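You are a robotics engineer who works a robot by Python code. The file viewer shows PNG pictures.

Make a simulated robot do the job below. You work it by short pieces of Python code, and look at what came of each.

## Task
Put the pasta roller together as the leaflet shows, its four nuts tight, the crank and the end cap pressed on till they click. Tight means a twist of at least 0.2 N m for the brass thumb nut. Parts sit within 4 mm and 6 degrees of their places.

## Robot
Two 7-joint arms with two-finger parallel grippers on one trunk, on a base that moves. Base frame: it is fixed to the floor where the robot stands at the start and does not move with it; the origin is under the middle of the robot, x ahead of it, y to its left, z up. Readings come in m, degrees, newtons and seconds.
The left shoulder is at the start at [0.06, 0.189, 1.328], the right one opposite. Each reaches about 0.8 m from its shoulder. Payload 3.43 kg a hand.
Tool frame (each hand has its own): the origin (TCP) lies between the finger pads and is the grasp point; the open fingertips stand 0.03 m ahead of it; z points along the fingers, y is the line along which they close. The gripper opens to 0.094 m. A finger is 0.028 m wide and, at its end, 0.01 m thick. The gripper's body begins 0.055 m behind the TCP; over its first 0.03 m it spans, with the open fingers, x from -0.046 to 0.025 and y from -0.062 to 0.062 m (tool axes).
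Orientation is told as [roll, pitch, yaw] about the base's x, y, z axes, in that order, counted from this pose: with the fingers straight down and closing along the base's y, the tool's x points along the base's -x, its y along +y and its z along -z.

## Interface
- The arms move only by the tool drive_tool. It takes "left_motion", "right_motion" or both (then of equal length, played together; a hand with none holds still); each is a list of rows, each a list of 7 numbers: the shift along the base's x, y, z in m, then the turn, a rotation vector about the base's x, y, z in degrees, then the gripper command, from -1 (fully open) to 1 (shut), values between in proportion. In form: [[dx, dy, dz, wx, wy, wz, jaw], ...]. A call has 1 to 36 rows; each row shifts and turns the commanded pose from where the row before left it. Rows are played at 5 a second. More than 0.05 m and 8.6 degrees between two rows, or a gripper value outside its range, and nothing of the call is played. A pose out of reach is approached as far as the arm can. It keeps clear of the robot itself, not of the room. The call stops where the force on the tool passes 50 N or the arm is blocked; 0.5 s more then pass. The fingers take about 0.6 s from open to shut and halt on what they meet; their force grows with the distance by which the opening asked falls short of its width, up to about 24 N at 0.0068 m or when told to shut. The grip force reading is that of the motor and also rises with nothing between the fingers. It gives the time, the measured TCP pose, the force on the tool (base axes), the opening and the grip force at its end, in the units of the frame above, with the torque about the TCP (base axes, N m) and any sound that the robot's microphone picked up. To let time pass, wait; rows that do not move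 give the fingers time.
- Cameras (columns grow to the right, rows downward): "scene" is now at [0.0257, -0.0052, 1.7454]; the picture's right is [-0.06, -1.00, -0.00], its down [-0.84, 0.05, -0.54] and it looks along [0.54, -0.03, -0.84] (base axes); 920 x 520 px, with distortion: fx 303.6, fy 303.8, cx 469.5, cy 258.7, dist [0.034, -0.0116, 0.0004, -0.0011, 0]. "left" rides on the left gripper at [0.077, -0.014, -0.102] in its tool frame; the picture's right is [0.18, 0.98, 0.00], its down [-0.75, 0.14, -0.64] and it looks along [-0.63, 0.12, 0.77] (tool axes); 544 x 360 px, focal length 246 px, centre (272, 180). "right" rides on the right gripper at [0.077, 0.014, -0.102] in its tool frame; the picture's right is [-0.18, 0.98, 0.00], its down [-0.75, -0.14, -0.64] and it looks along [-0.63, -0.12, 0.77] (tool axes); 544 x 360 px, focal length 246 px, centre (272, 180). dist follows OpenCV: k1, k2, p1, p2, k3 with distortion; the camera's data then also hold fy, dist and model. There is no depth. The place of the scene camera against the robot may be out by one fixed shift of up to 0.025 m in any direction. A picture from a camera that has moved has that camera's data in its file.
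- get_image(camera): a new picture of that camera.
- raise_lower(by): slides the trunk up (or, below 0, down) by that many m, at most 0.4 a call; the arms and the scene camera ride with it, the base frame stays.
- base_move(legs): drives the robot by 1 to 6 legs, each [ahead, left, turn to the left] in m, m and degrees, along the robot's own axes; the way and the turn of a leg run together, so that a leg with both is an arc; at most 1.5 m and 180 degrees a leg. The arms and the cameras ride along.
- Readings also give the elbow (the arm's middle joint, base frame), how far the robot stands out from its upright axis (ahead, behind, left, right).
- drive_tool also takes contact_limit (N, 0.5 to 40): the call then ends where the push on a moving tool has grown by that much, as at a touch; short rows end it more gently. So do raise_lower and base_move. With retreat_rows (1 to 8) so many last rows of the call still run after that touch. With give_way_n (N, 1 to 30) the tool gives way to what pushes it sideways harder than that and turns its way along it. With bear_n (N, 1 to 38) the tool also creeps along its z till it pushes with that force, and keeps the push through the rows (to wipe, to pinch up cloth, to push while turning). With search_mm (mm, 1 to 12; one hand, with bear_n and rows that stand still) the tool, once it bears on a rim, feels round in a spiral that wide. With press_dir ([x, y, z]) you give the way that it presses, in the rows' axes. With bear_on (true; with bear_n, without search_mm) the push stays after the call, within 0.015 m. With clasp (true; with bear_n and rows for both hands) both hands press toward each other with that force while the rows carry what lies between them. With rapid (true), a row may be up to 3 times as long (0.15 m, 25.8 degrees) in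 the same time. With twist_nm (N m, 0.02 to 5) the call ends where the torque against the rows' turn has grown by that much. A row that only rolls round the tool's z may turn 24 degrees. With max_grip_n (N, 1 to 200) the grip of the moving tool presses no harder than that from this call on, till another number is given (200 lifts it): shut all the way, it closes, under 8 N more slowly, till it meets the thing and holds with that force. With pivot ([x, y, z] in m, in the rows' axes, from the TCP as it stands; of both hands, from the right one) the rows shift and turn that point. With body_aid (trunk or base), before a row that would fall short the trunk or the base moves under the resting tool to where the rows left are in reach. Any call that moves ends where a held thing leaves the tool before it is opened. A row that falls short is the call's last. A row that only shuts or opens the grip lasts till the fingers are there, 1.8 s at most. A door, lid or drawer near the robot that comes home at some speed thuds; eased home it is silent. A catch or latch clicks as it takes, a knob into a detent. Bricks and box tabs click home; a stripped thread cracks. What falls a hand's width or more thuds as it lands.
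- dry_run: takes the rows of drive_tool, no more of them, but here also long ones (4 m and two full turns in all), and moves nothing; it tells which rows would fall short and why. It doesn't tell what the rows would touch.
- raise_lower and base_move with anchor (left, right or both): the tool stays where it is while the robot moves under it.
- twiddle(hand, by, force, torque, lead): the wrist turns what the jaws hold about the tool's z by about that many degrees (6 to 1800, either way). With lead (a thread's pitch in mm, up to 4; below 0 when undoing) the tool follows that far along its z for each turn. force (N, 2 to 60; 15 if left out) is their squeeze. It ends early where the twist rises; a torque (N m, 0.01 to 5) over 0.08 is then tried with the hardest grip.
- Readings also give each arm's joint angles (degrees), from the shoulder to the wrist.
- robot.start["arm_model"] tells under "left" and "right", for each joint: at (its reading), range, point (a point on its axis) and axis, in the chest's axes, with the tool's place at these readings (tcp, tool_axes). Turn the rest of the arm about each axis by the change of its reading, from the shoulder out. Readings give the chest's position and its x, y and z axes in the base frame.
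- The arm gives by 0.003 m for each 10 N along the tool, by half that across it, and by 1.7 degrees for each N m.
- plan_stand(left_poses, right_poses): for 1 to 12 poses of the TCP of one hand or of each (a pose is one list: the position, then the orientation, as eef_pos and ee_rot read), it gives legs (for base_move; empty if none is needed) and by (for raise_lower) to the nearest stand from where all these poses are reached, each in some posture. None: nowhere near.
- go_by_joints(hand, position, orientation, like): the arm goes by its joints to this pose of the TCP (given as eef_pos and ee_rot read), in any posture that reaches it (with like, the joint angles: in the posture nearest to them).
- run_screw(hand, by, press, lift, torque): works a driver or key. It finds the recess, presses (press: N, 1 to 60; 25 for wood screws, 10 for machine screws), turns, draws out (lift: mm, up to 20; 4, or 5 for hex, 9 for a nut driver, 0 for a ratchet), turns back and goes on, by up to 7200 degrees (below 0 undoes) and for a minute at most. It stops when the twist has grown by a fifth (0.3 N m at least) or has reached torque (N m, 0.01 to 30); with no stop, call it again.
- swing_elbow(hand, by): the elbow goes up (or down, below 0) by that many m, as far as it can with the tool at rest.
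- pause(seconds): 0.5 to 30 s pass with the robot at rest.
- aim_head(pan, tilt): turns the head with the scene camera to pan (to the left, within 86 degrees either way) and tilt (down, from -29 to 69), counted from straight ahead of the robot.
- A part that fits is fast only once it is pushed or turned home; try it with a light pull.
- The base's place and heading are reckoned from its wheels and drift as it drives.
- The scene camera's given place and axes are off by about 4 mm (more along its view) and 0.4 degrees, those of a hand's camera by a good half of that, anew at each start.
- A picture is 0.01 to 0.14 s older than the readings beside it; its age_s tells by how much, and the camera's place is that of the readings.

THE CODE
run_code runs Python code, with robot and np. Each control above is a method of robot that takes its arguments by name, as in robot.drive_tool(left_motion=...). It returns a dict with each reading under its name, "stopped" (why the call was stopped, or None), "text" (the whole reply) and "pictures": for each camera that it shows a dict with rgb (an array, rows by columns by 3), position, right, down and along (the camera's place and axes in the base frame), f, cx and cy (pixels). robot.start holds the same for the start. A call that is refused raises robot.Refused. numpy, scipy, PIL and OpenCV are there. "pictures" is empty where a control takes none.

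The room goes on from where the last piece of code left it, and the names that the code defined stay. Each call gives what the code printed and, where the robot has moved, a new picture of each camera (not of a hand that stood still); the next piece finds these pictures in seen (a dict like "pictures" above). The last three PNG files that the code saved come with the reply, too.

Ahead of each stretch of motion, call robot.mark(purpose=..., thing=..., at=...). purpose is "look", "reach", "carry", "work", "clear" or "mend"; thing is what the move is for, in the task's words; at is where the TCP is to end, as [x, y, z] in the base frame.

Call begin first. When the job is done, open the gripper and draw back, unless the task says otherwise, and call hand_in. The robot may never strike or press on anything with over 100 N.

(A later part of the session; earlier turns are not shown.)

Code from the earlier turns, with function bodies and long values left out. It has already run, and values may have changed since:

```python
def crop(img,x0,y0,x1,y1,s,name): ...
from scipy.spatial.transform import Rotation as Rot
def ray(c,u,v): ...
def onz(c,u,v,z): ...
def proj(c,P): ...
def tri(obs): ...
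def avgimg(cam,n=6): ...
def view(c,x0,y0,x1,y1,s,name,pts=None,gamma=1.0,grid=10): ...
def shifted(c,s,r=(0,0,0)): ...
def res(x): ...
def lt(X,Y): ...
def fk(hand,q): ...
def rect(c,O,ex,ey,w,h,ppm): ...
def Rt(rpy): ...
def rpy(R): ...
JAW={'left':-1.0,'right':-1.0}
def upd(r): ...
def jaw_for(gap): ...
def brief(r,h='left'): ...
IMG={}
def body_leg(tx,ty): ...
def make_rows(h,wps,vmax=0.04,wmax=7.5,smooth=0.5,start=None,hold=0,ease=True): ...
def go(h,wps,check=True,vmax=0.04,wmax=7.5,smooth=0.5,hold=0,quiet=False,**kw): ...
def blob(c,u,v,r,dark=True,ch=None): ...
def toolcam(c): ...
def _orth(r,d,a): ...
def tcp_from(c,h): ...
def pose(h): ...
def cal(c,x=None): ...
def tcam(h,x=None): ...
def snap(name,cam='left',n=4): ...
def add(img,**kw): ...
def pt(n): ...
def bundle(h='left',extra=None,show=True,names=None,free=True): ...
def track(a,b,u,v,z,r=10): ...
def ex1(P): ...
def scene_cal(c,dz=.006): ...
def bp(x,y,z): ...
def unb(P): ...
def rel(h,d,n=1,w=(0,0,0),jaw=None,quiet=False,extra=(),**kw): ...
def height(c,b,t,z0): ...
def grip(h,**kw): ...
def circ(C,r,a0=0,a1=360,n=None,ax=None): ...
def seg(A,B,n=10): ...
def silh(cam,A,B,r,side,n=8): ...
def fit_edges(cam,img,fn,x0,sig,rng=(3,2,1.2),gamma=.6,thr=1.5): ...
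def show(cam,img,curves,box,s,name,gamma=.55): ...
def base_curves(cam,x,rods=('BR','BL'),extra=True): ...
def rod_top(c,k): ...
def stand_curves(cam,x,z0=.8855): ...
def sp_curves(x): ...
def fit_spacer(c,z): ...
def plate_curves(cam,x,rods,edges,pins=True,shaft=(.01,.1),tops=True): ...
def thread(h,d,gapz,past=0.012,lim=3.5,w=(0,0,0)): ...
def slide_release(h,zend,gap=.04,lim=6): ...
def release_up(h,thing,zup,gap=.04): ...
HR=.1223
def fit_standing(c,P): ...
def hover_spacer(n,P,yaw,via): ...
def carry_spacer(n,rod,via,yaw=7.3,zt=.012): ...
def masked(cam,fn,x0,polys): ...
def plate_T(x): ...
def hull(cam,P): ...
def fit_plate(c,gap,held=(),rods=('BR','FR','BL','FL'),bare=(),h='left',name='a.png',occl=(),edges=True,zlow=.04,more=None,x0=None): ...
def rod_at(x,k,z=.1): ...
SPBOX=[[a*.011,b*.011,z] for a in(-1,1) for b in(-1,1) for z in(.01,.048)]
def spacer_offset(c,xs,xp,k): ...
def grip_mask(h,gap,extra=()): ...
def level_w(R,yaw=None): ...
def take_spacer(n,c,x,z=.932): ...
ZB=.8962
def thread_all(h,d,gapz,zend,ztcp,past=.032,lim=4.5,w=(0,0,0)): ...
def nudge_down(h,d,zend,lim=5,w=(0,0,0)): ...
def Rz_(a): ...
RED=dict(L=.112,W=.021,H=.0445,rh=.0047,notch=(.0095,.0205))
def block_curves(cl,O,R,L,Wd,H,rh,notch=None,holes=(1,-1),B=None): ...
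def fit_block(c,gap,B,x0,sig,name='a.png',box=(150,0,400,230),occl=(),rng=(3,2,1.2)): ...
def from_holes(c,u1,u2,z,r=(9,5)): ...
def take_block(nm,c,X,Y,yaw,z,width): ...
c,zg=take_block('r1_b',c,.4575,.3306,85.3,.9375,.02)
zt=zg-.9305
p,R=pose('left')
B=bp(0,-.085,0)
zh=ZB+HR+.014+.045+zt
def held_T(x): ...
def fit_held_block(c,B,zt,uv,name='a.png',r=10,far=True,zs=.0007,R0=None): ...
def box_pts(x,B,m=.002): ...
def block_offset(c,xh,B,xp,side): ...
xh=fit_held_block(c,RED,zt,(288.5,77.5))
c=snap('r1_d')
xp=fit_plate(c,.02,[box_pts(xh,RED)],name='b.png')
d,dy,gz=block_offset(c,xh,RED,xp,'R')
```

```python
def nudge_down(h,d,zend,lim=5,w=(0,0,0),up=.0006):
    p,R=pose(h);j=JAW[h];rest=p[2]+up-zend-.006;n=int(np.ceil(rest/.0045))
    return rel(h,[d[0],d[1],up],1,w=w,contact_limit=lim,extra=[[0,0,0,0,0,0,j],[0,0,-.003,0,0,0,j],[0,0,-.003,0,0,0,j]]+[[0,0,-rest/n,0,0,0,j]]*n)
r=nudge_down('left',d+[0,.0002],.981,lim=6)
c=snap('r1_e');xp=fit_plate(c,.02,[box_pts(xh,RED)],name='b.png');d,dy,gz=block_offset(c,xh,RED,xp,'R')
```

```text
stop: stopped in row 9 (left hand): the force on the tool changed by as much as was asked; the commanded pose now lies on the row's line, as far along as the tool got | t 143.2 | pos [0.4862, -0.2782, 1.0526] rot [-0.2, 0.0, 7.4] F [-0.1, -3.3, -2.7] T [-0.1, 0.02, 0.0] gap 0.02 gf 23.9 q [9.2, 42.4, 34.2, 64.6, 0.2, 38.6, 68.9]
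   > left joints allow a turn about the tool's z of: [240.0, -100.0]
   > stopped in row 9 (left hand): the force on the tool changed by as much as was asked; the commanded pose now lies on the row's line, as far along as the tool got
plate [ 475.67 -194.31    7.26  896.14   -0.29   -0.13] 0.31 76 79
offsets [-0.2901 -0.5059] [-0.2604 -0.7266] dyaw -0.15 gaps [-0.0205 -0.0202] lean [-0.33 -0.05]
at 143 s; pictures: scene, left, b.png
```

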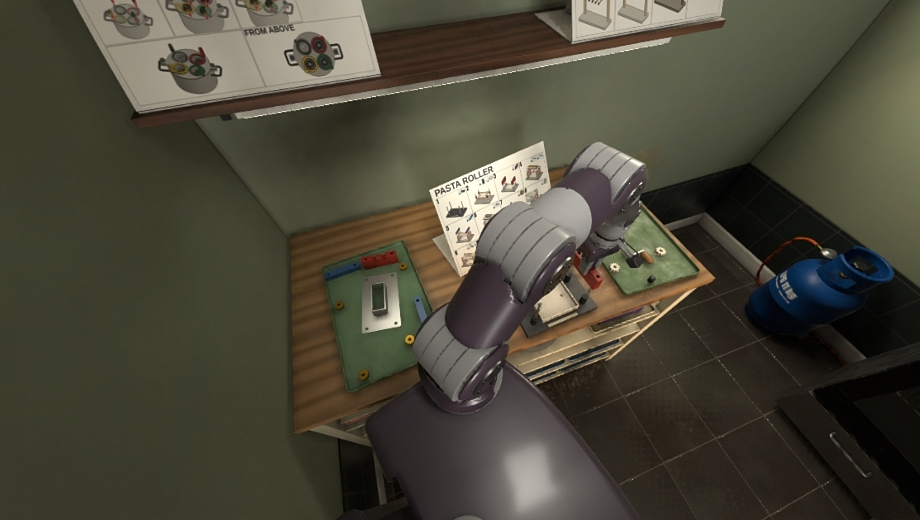

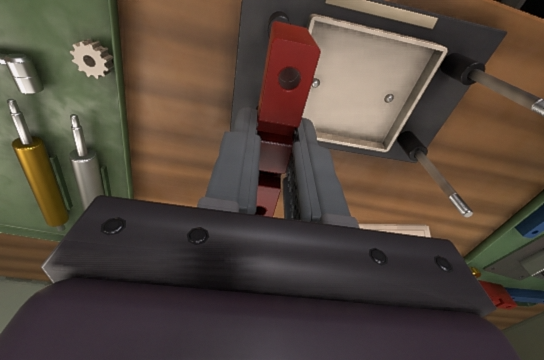

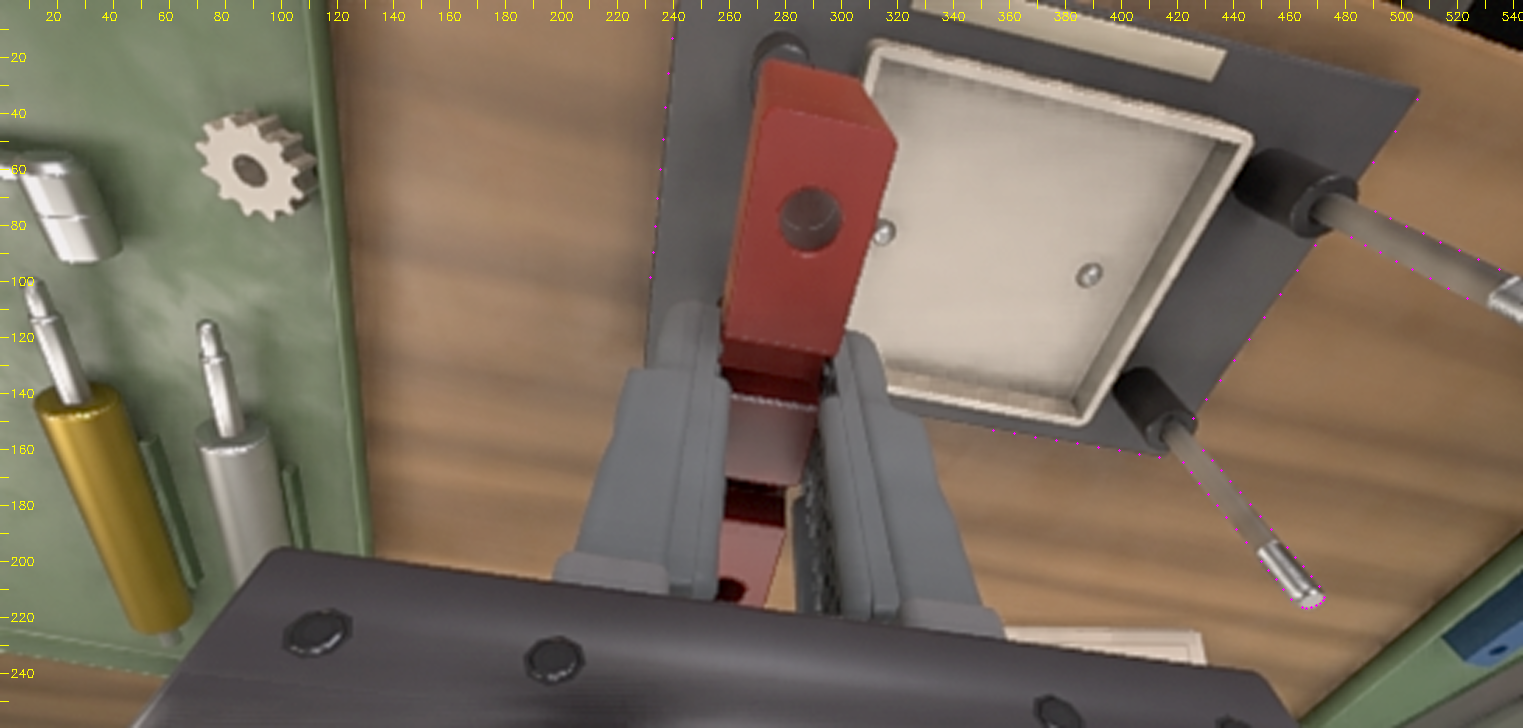

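```python
def ease(h,steps,bear=3.5,rest=2,yaws=None):
    j=JAW[h];rows=[[s[0]/1000,s[1]/1000,0,0,0,s[2] if len(s)>2 else 0,j] for s in steps]+[[0,0,0,0,0,0,j]]*rest
    r=upd(robot.drive_tool(**{h+'_motion':rows},bear_n=bear));brief(r,h);return r
r=ease('left',[(0,-.4,-.05),(-.1,-.3,-.05),(-.1,-.25),(-.1,-.2),(0,-.2),(-.2,-.1),(0,0),(.2,0)])
c=snap('r1_f');xp=fit_plate(c,.02,[box_pts(xh,RED)],name='b.png');d,dy,gz=block_offset(c,xh,RED,xp,'R')
```

```text
stop: None | t 145.4 | pos [0.4842, -0.278, 1.052] rot [0.1, 0.1, 6.9] F [0.0, 1.1, -0.5] T [0.05, 0.04, -0.05] gap 0.02 gf 23.8 q [9.2, 43.0, 33.9, 64.1, 0.2, 39.1, 68.5]
   > left joints allow a turn about the tool's z of: [240.0, -100.0]
plate [ 477.14 -194.02    7.18  897.13   -0.3    -0.17] 0.33 76 78
offsets [ 0.3297 -0.0804] [0.2604 0.4915] dyaw 0.39 gaps [-0.0206 -0.0204] lean [-0.25 -0.23]
at 145 s; pictures: scene, b.png
```

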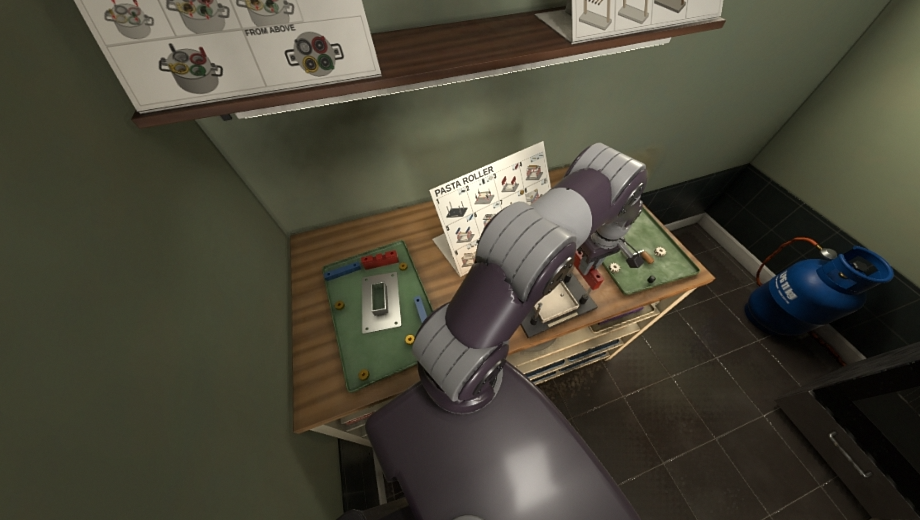

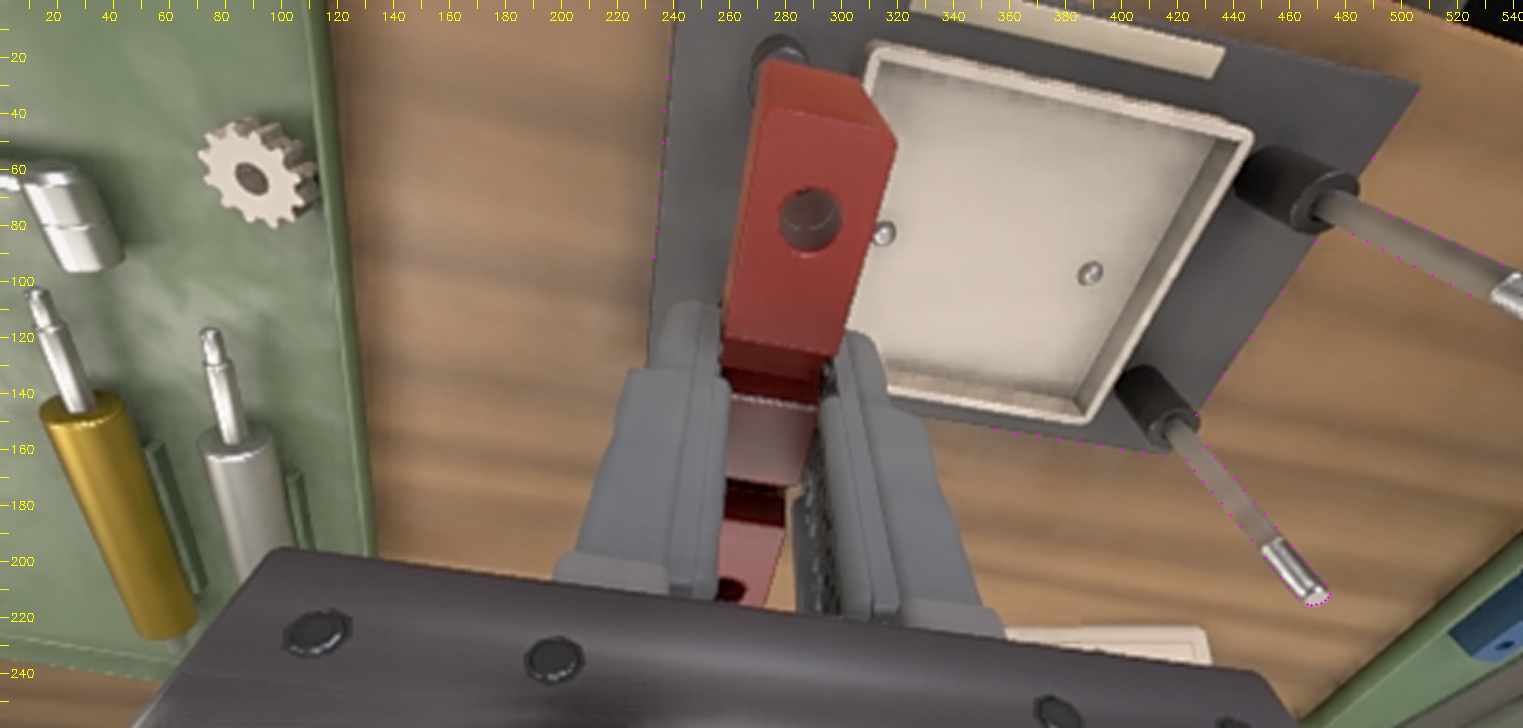

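```python
r=rel('left',[0.0002,0.0003,0.0012],1,w=(0,0,.4),extra=[[0,0,0,0,0,0,1]])
r=upd(robot.drive_tool(left_motion=[[0,0,0,0,0,0,1]]*3,bear_n=8,search_mm=1.5));print(r['text'])
c=snap('r1_g');xp=fit_plate(c,.02,[box_pts(xh,RED)],name='b.png');d,dy,gz=block_offset(c,xh,RED,xp,'R')
```

```text
stop: None | t 146.0 | pos [0.4851, -0.2791, 1.0522] rot [0.0, -0.3, 7.4] F [-0.5, 1.4, -2.2] T [-0.01, -0.03, 0.0] gap 0.02 gf 23.4 q [8.9, 42.8, 34.1, 64.3, -0.4, 38.6, 69.7]
   > left joints allow a turn about the tool's z of: [240.0, -100.0]
time_s: 167.3
left_eef_pos: [0.4849, -0.278, 0.9855]
left_ee_rot: [-0.3, -0.2, 7.4]
left_contact_force: [-2.8, -2.7, 5.7]
left_mean force: [-0.5, -0.75, 3.82]
left_wrist_torque: [-0.01, 0.04, -0.13]
left_finger_gap: 0.02
left_gripper_force: 24.5
left_joint angles: [9.3, 53.2, 34.1, 59.1, -0.1, 33.3, 69.1]
left_elbow: [0.3985, -0.1166, 1.3973]
right_eef_pos: [-0.2838, -0.2931, 1.1346]
right_ee_rot: [0.2, 0.1, -70.9]
right_contact_force: [0.5, 0.2, -0.1]
right_mean force: [-0.06, 0.0, -0.03]
right_wrist_torque: [-0.01, 0.02, 0.0]
right_finger_gap: 0.0942
right_gripper_force: 0.1
right_joint angles: [51.1, 25.1, 18.1, 109.2, 0.0, 27.6, -51.1]
right_elbow: [-0.1996, -0.1627, 1.5631]
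left joints allow a turn about the tool's z of: [240.0, -100.0]
the left tool went since the first touch: [0.0002, 0.0005, -0.0003]
trunk travel left (down, up): [-0.901, 0.089]
robot x, y, heading: [0.0669, 0.1296, -71.0]
stands out: [0.575, 0.263, 0.311, 0.531]
chest position: [0.0643, 0.1267, 1.3292]
chest axes: [[0.327, -0.945, -0.0015], [0.945, 0.327, 0.0017], [-0.0012, -0.002, 1.0]]
head pan, tilt: [55.0, 54.9]
plate [ 475.89 -194.84    7.02  895.5    -0.61    0.1 ] 0.42 50 52
offsets [-0.6361  0.9339] [-0.5807  0.5203] dyaw -0.28 gaps [-0.0888 -0.0878] lean [-0.58  0.22]
at 167 s; pictures: scene, left, b.png
```

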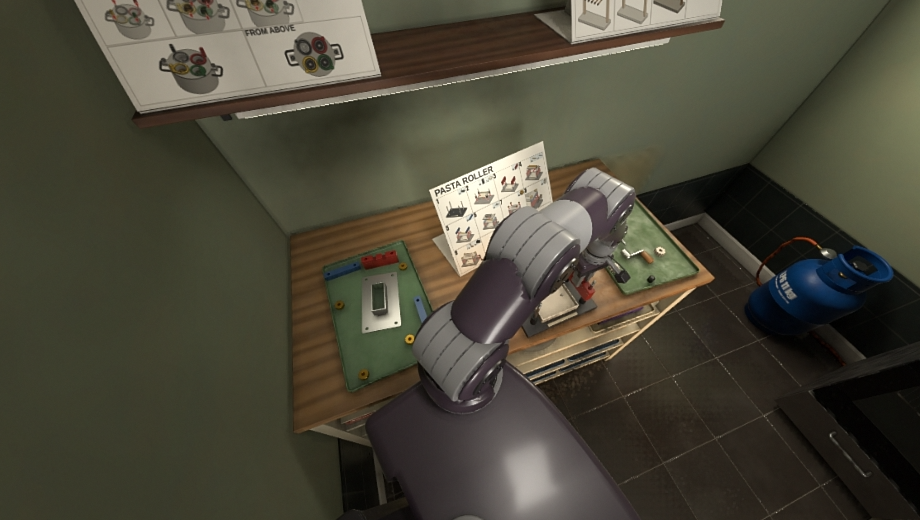

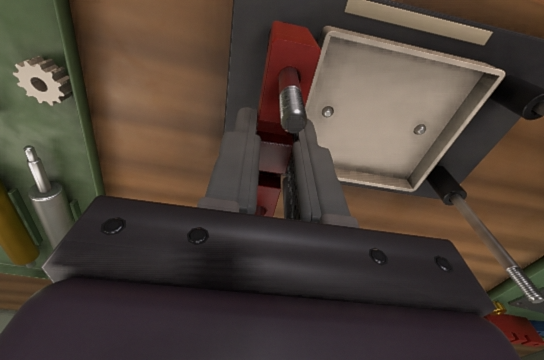

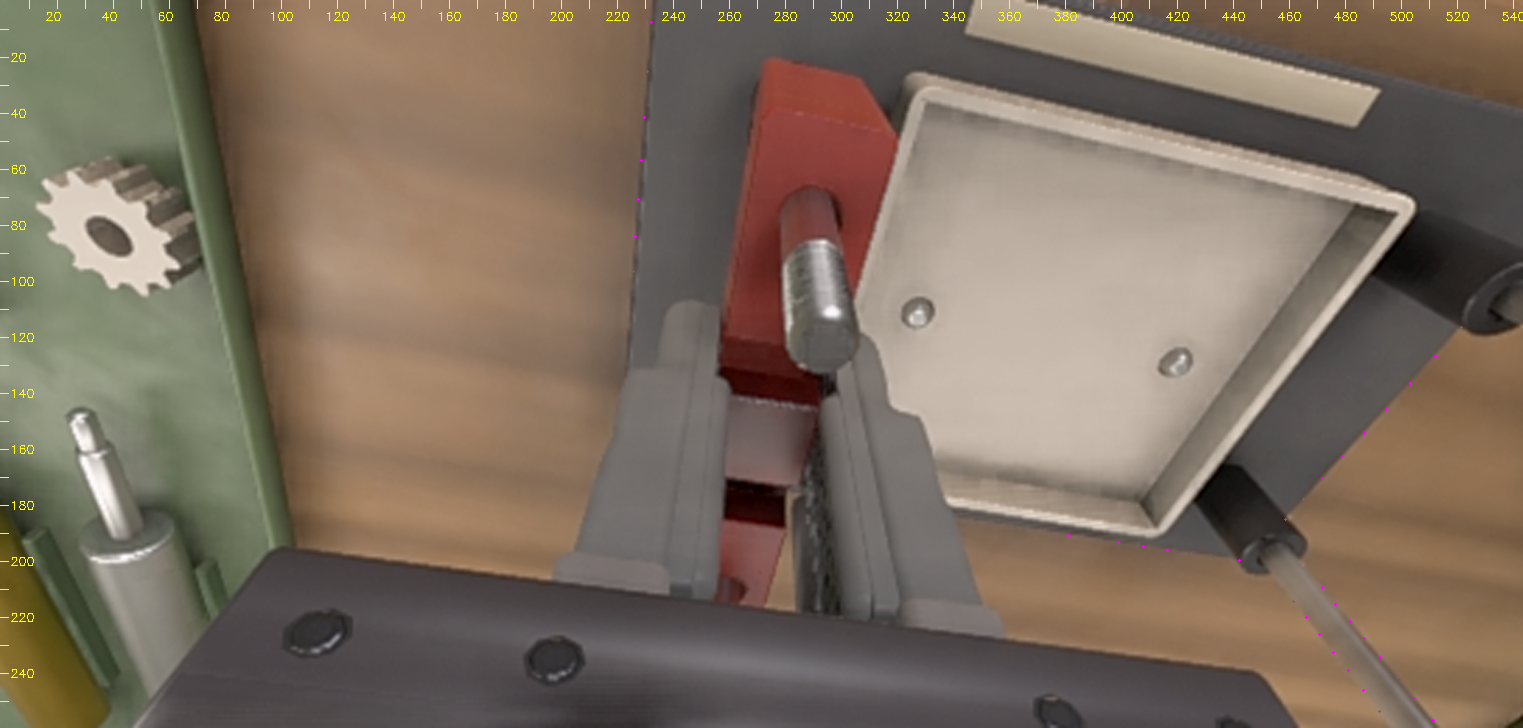

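```python
release_up('left','red bearing block 1',1.06,gap=.045)
c=snap('r1_h');view(c,0,0,544,260,2.8,'b.png',gamma=.6)
k=cal(IMG['sp4_a']);view(k,0,170,110,260,8,'c.png',gamma=.55)
robot.mark(purpose='reach',thing='red bearing block 2',at=[0.762,0.293,0.938])
r=go('left',[([.50,-.05,1.07],[0,0,20]),([.58,.2,1.06],[0,0,60]),([.745,.288,1.015],[0,0,90]),([.762,.293,.99],[0,0,92]),([.762,.293,.972],None,None,.02)])
c=snap('r2_a');print(c['tcp'],rpy(c['R']));view(c,100,0,444,230,4.4,'a.png',gamma=.55)
```

```text
stop: None | t 169.0 | pos [0.4866, -0.2778, 1.0562] rot [-0.2, -0.2, 7.4] F [-0.8, 0.1, 0.7] T [0.01, -0.02, 0.02] gap 0.045 gf 0.0 q [9.3, 42.3, 33.4, 65.4, -0.3, 38.5, 69.2]
   > left joints allow a turn about the tool's z of: [240.0, -100.0]
stop: None | t 174.1 | pos [0.7616, 0.295, 0.9727] rot [0.1, 0.1, 91.9] F [-0.4, -0.9, 0.0] T [0.02, -0.01, 0.02] gap 0.045 gf 0.1 q [88.7, 69.8, 21.7, 43.4, 0.3, 45.3, 73.9]
   > left joints allow a turn about the tool's z of: [240.0, -90.0]
[0.7626 0.2956 0.9714] [ 0.204   0.1625 91.9274]
at 174 s; pictures: scene, left, b.png, c.png, a.png
```

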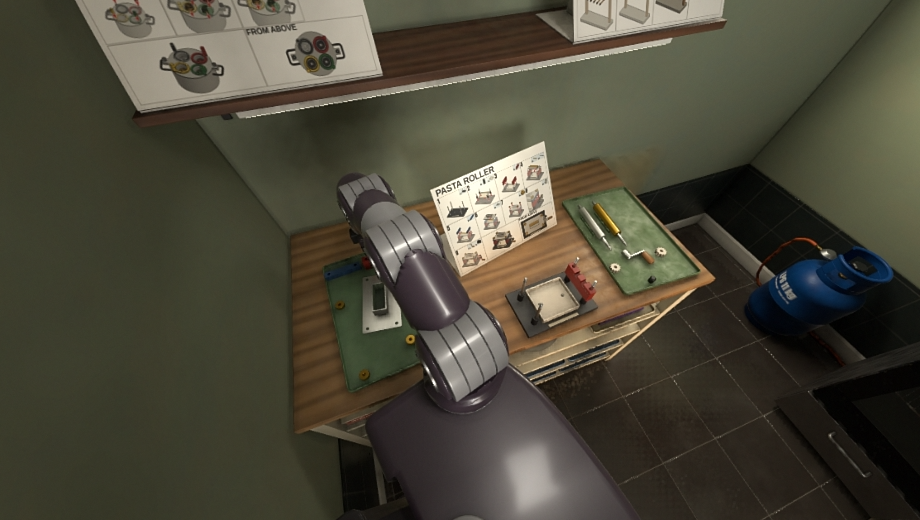

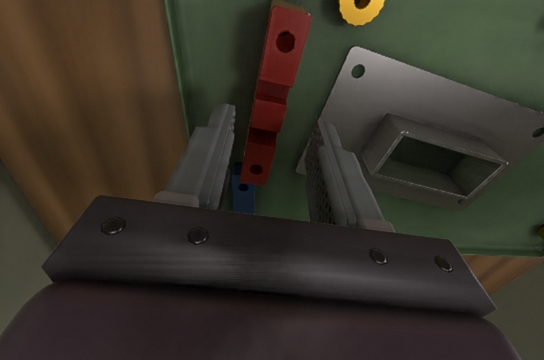

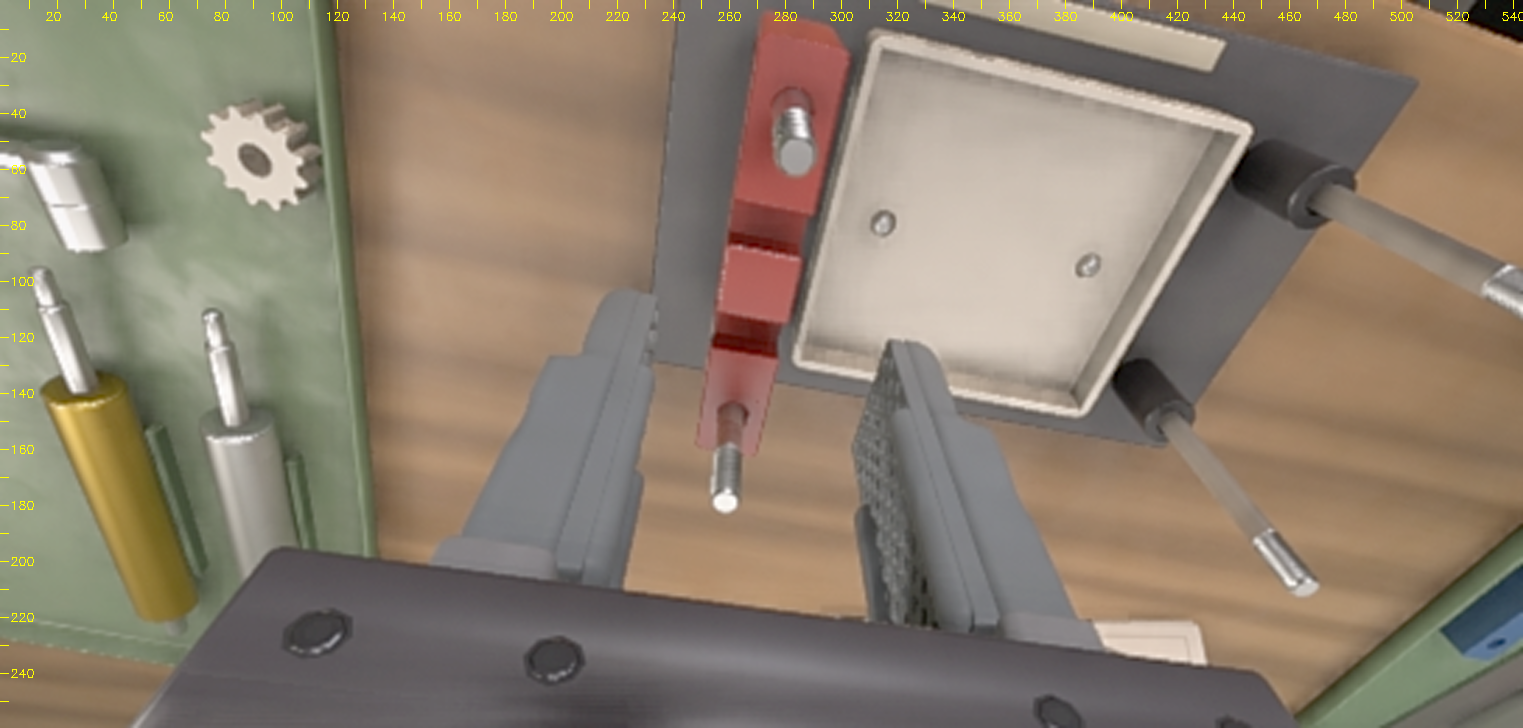

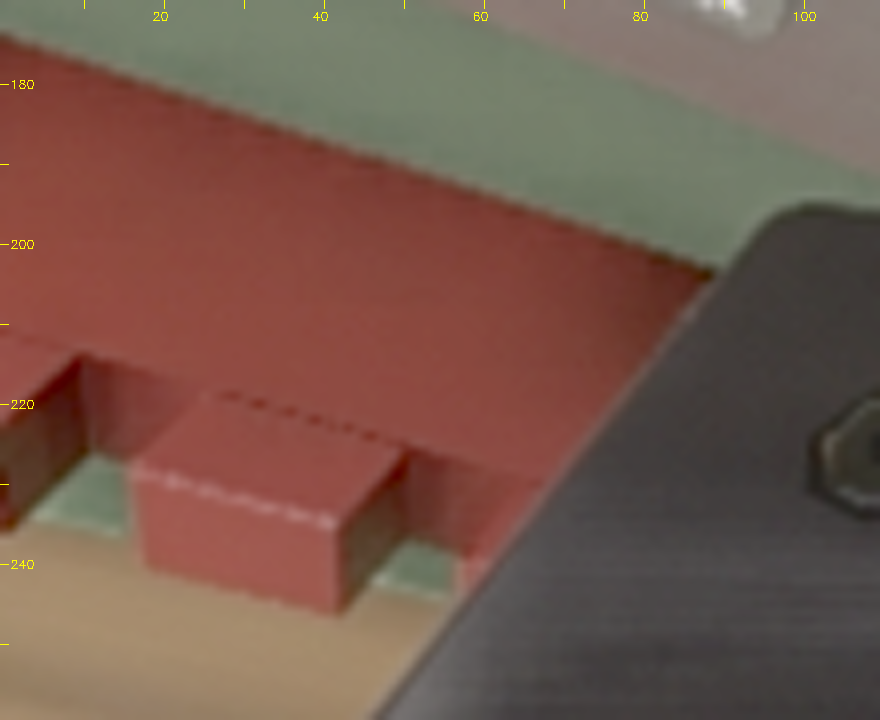

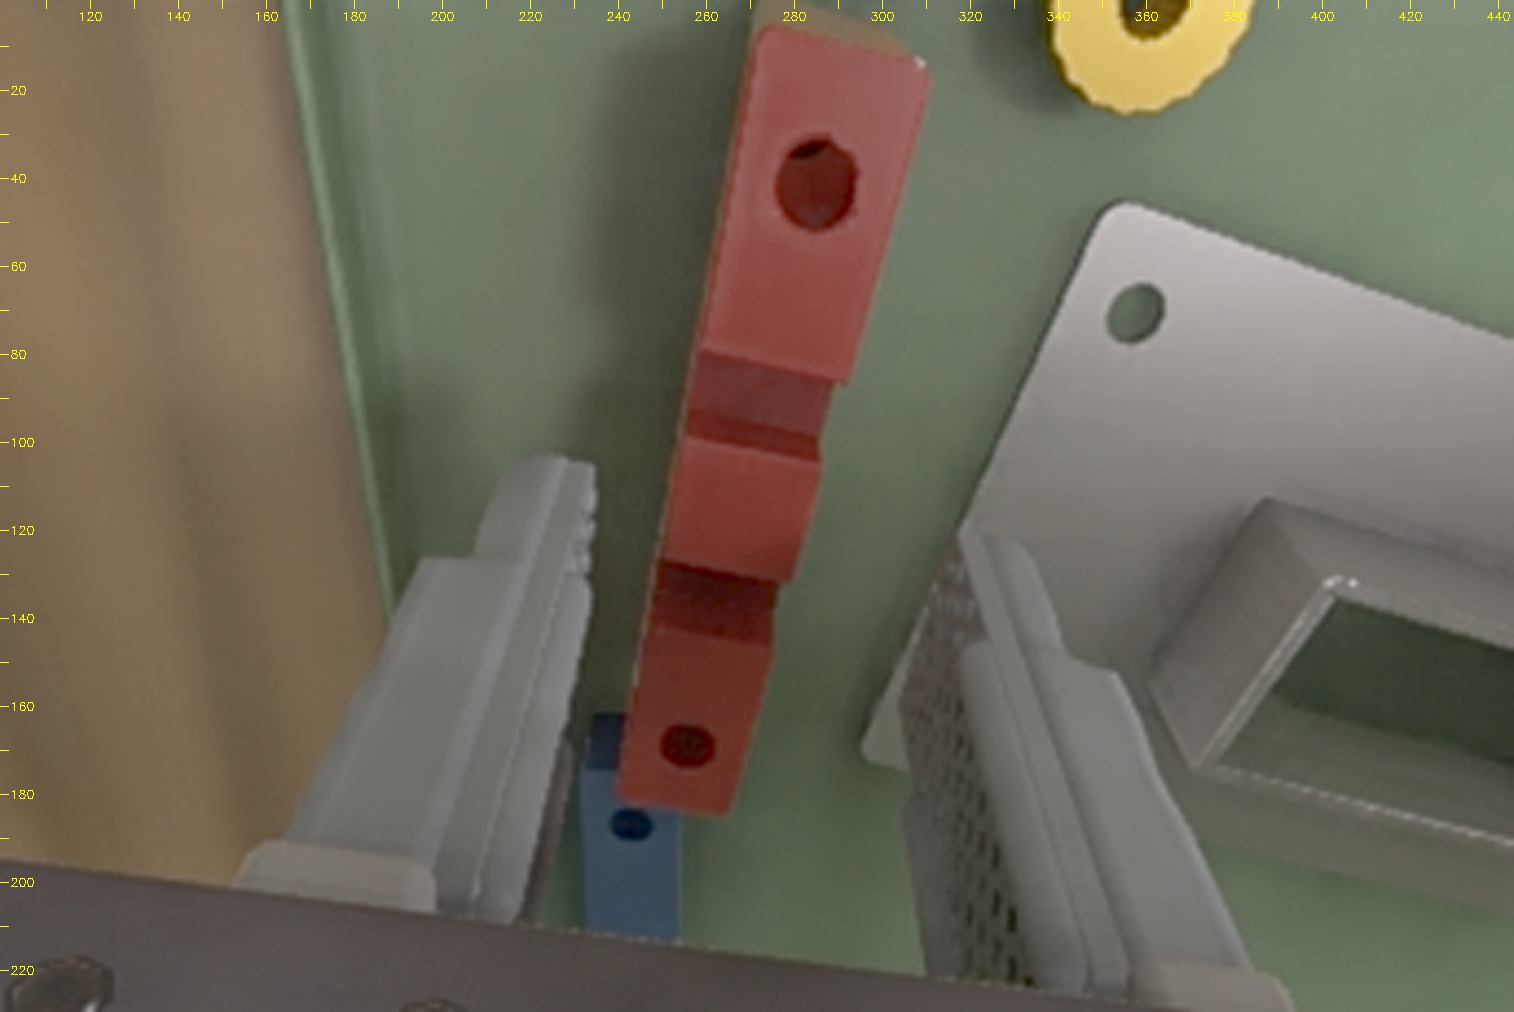

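```python
x0=from_holes(c,(285,41),(256,169),.9305);print(x0)
x=fit_block(c,.045,RED,x0,[.004,.004,2,.002,.0005,.0005,.0005,.0003],name=None)
c,zg=take_block('r2_b',c,(x0[0]+x[0])/2,x[1],x[2],.9375,.02)
zt=zg-.9305;print(zt)
p,R=pose('left');B=bp(0,.085,0)
robot.mark(purpose='carry',thing='red bearing block 2',at=[float(B[0]),float(B[1]),0.984])
zh=ZB+HR+.010+.045+zt
r=go('left',[([p[0]-.002,p[1],1.0],None),([.70,.28,1.04],[0,0,85]),([.55,.17,1.09],[0,0,50]),([.475,-.02,zh+.012],[0,0,10]),([B[0],B[1],zh+.004],[0,0,7.25]),([B[0],B[1],zh],None)])
c=snap('r2_c');print(c['tcp'],rpy(c['R']))
xh=fit_held_block(c,RED,zt,(288.5,77.5))
def red_occl(side): return [bp(a*.058,side*.085+b*.012,z) for a in(-1,1) for b in(-1,1) for z in(ZB,ZB+.081)]
xp=fit_plate(c,.02,[box_pts(xh,RED)],name='b.png',occl=[red_occl(-1)])
d,dy,gz=block_offset(c,xh,RED,xp,'L')
```

```text
hole pitch 0.0833177169447338
[np.float64(0.7659794481841925), np.float64(0.2887613950310005), np.float64(89.83799239325145), 0.9305]
block [766.02 289.5   89.77 929.47 112.73  19.53  45.02   4.67] 0.32 73 73
stop: None | t 175.5 | pos [0.7636, 0.2866, 0.9387] rot [0.1, 0.0, 90.0] F [-0.2, -0.7, 0.5] T [0.07, 0.05, 0.0] gap 0.0197 gf 24.1 q [87.8, 76.3, 20.0, 39.4, 0.0, 44.4, 73.1]
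   > left joints allow a turn about the tool's z of: [240.0, -100.0]
[0.7641 0.288  0.9387] [ 0.0208 -0.0609 90.0855]
0.008193394699113843
stop: None | t 180.3 | pos [0.4652, -0.1097, 1.0839] rot [0.2, 0.2, 7.2] F [0.4, -0.7, -2.8] T [0.0, 0.01, 0.01] gap 0.0197 gf 24.4 q [20.5, 12.7, 47.3, 99.5, 0.3, 20.8, 57.3]
   > left joints allow a turn about the tool's z of: [230.0, -110.0]
[ 0.4657 -0.1103  1.0838] [0.1831 0.0375 7.3032]
held [-1.04 -0.03  9.09  0.12 -0.03  0.32  4.63] 0.21 73 73
plate [ 476.54 -196.29    7.13  895.4     0.01    0.05] 0.38 28 28
offsets [-0.6383 -1.917 ] [-0.6656 -1.6964] dyaw 0.15 gaps [0.012 0.012] lean [ 0.01 -0.06]
at 180 s; pictures: scene, left, a.png, b.png
```

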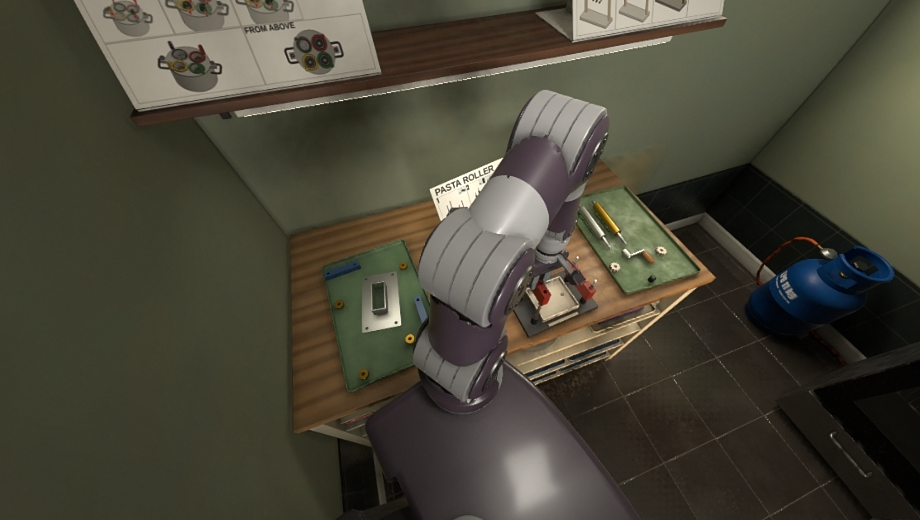

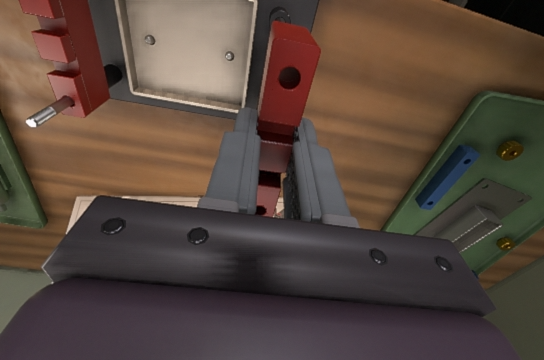

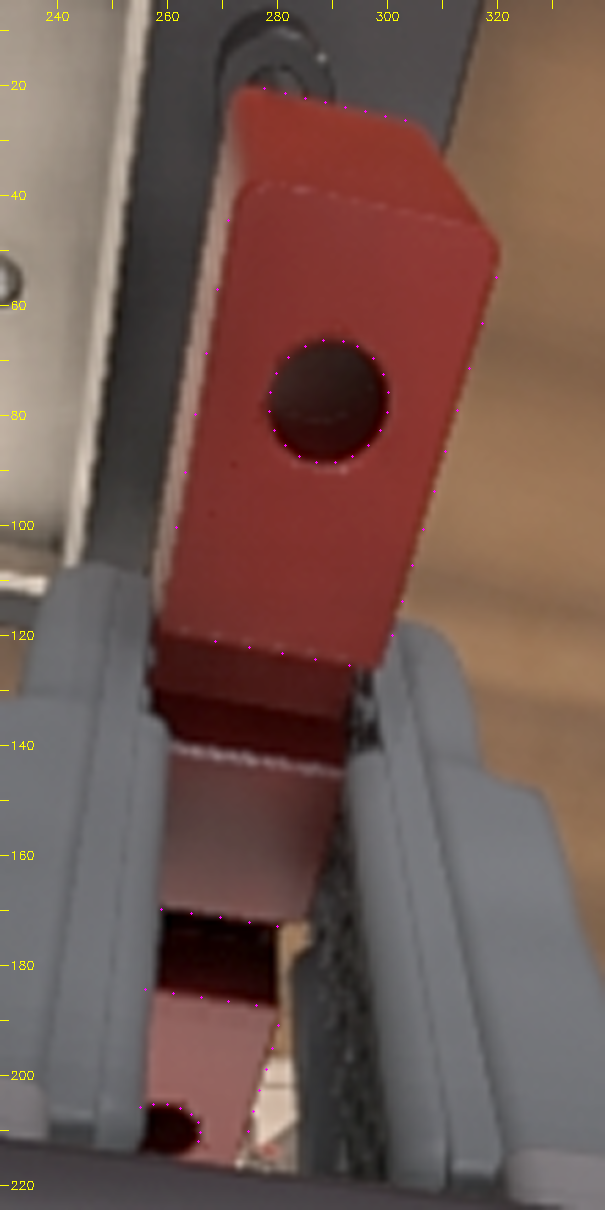

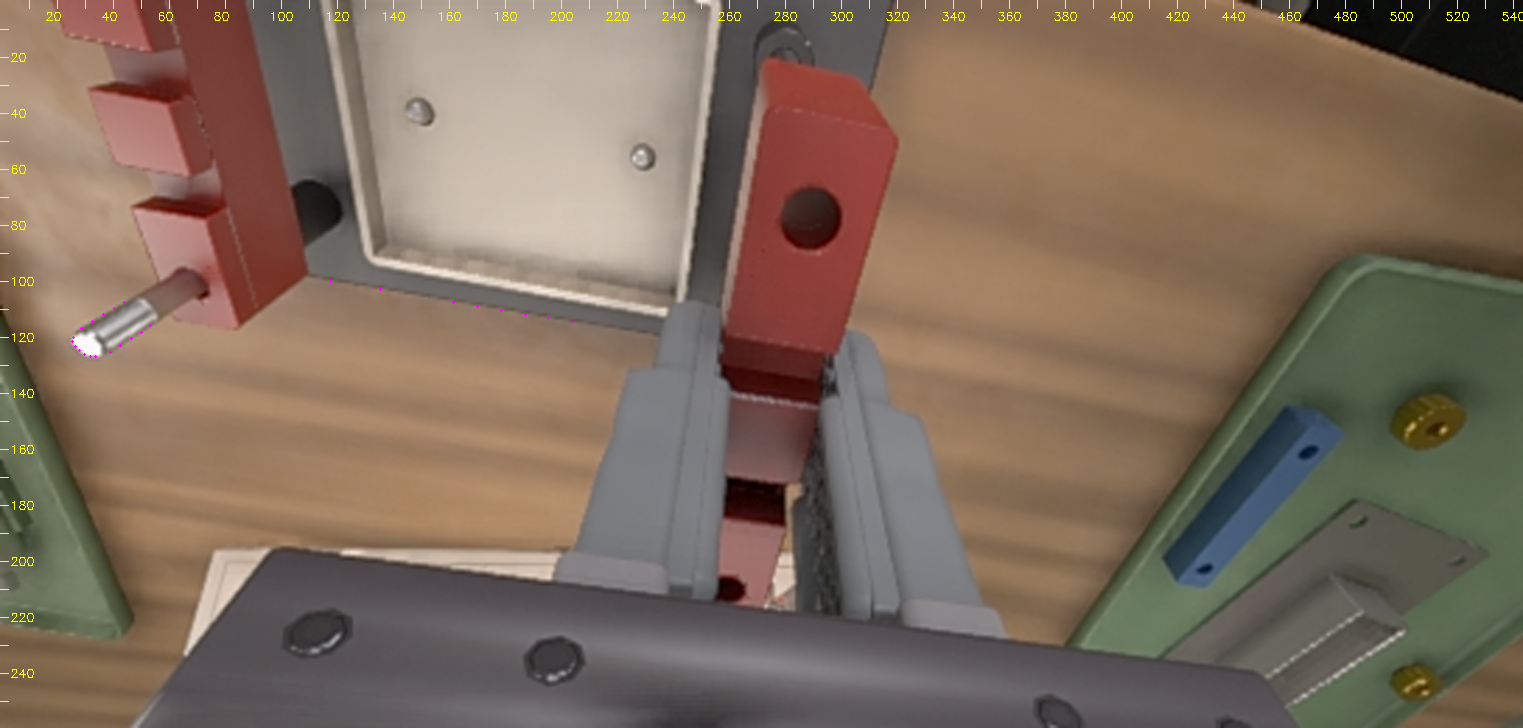

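```python
def dish_curves(cl,O,R,q):
    dx,dy,da,ax,ay,hz,t=q;Rd=R@Rz_(da);Od=O+R@np.array([dx,dy,0]);W=lambda p:Od+np.array(p,float)@Rd.T;cv=[]
    for s in(1,-1):
        # far-side outer edge and near-side inner edge of each wall's top are clean silhouettes
        e=ax if s*cl[0]<ax else ax-t;cv.append(W(seg([s*e,-ay+.006,hz],[s*e,ay-.006,hz],14)))
        e=ay if s*cl[1]<ay else ay-t;cv.append(W(seg([-ax+.006,s*e,hz],[ax-.006,s*e,hz],14)))
        cv.append(W(circ([0,s*.04,.003],.0047,0,330,10)))
    return cv
Q=[]
for nm,gap,held,bare in[('sp2_c',.018,[SPBOX],('FR','BL','FL')),('sp4_c',.018,[SPBOX],('FL',)),('sp4_e',.04,[],()),('sp3_c',.018,[SPBOX],('BL','FL')),('sp1_c',.018,[SPBOX],('BR','BL','FL'))]:
    k=cal(IMG[nm]);x=fit_plate(k,gap,held,bare=bare,name=None);O,R=plate_T(x);cl=R.T@(k['position']-O)
    q0=[0,0,0,.055,.0615,.018,.003]
    F=masked(k,lambda q:dish_curves(cl,O,R,q),q0,grip_mask('left',gap,held))
    q,rms,n,N=fit_edges(k,k['rgb'],F,q0,[.001,.001,.5,.001,.001,.0015,.0003],rng=(2,1.5,1.2));print(nm,(q*[1e3,1e3,1,1e3,1e3,1e3,1e3]).round(2),round(rms,2),n);Q.append(q)
    if nm=='sp4_e': show(k,k['rgb'],F(q),(90,10,290,170),7,'a.png',gamma=.9)
DISH=np.mean(Q,0);print(DISH)
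```

```text
plate [ 475.87 -193.95    7.24  895.91   -0.     -0.15] 0.51 122 129
sp2_c [ 0.78  1.19 -0.57 55.59 62.35 17.92  2.91] 0.13 49
plate [ 475.41 -193.86    7.16  896.95    0.28   -0.03] 0.28 116 122
sp4_c [ 1.09  0.36 -0.3  55.37 62.32 17.74  2.85] 0.25 63
plate [ 473.89 -194.84    7.25  896.71    0.13   -0.03] 0.3 142 149
sp4_e [ 1.58 -0.01 -0.43 55.4  62.32 17.02  2.74] 0.18 47
plate [ 475.53 -194.09    7.19  895.83    0.27    0.02] 0.26 90 96
sp3_c [ 0.31  0.65 -0.32 55.52 62.31 18.4   2.95] 0.19 34
plate [ 476.86 -193.16    7.06  896.64   -0.02   -0.1 ] 0.41 117 122
sp1_c [ 0.59  1.29 -0.28 55.54 62.5  17.73  2.91] 0.15 54
[ 0.0009  0.0007 -0.3786  0.0555  0.0624  0.0178  0.0029]
at 180 s; pictures: a.png
```

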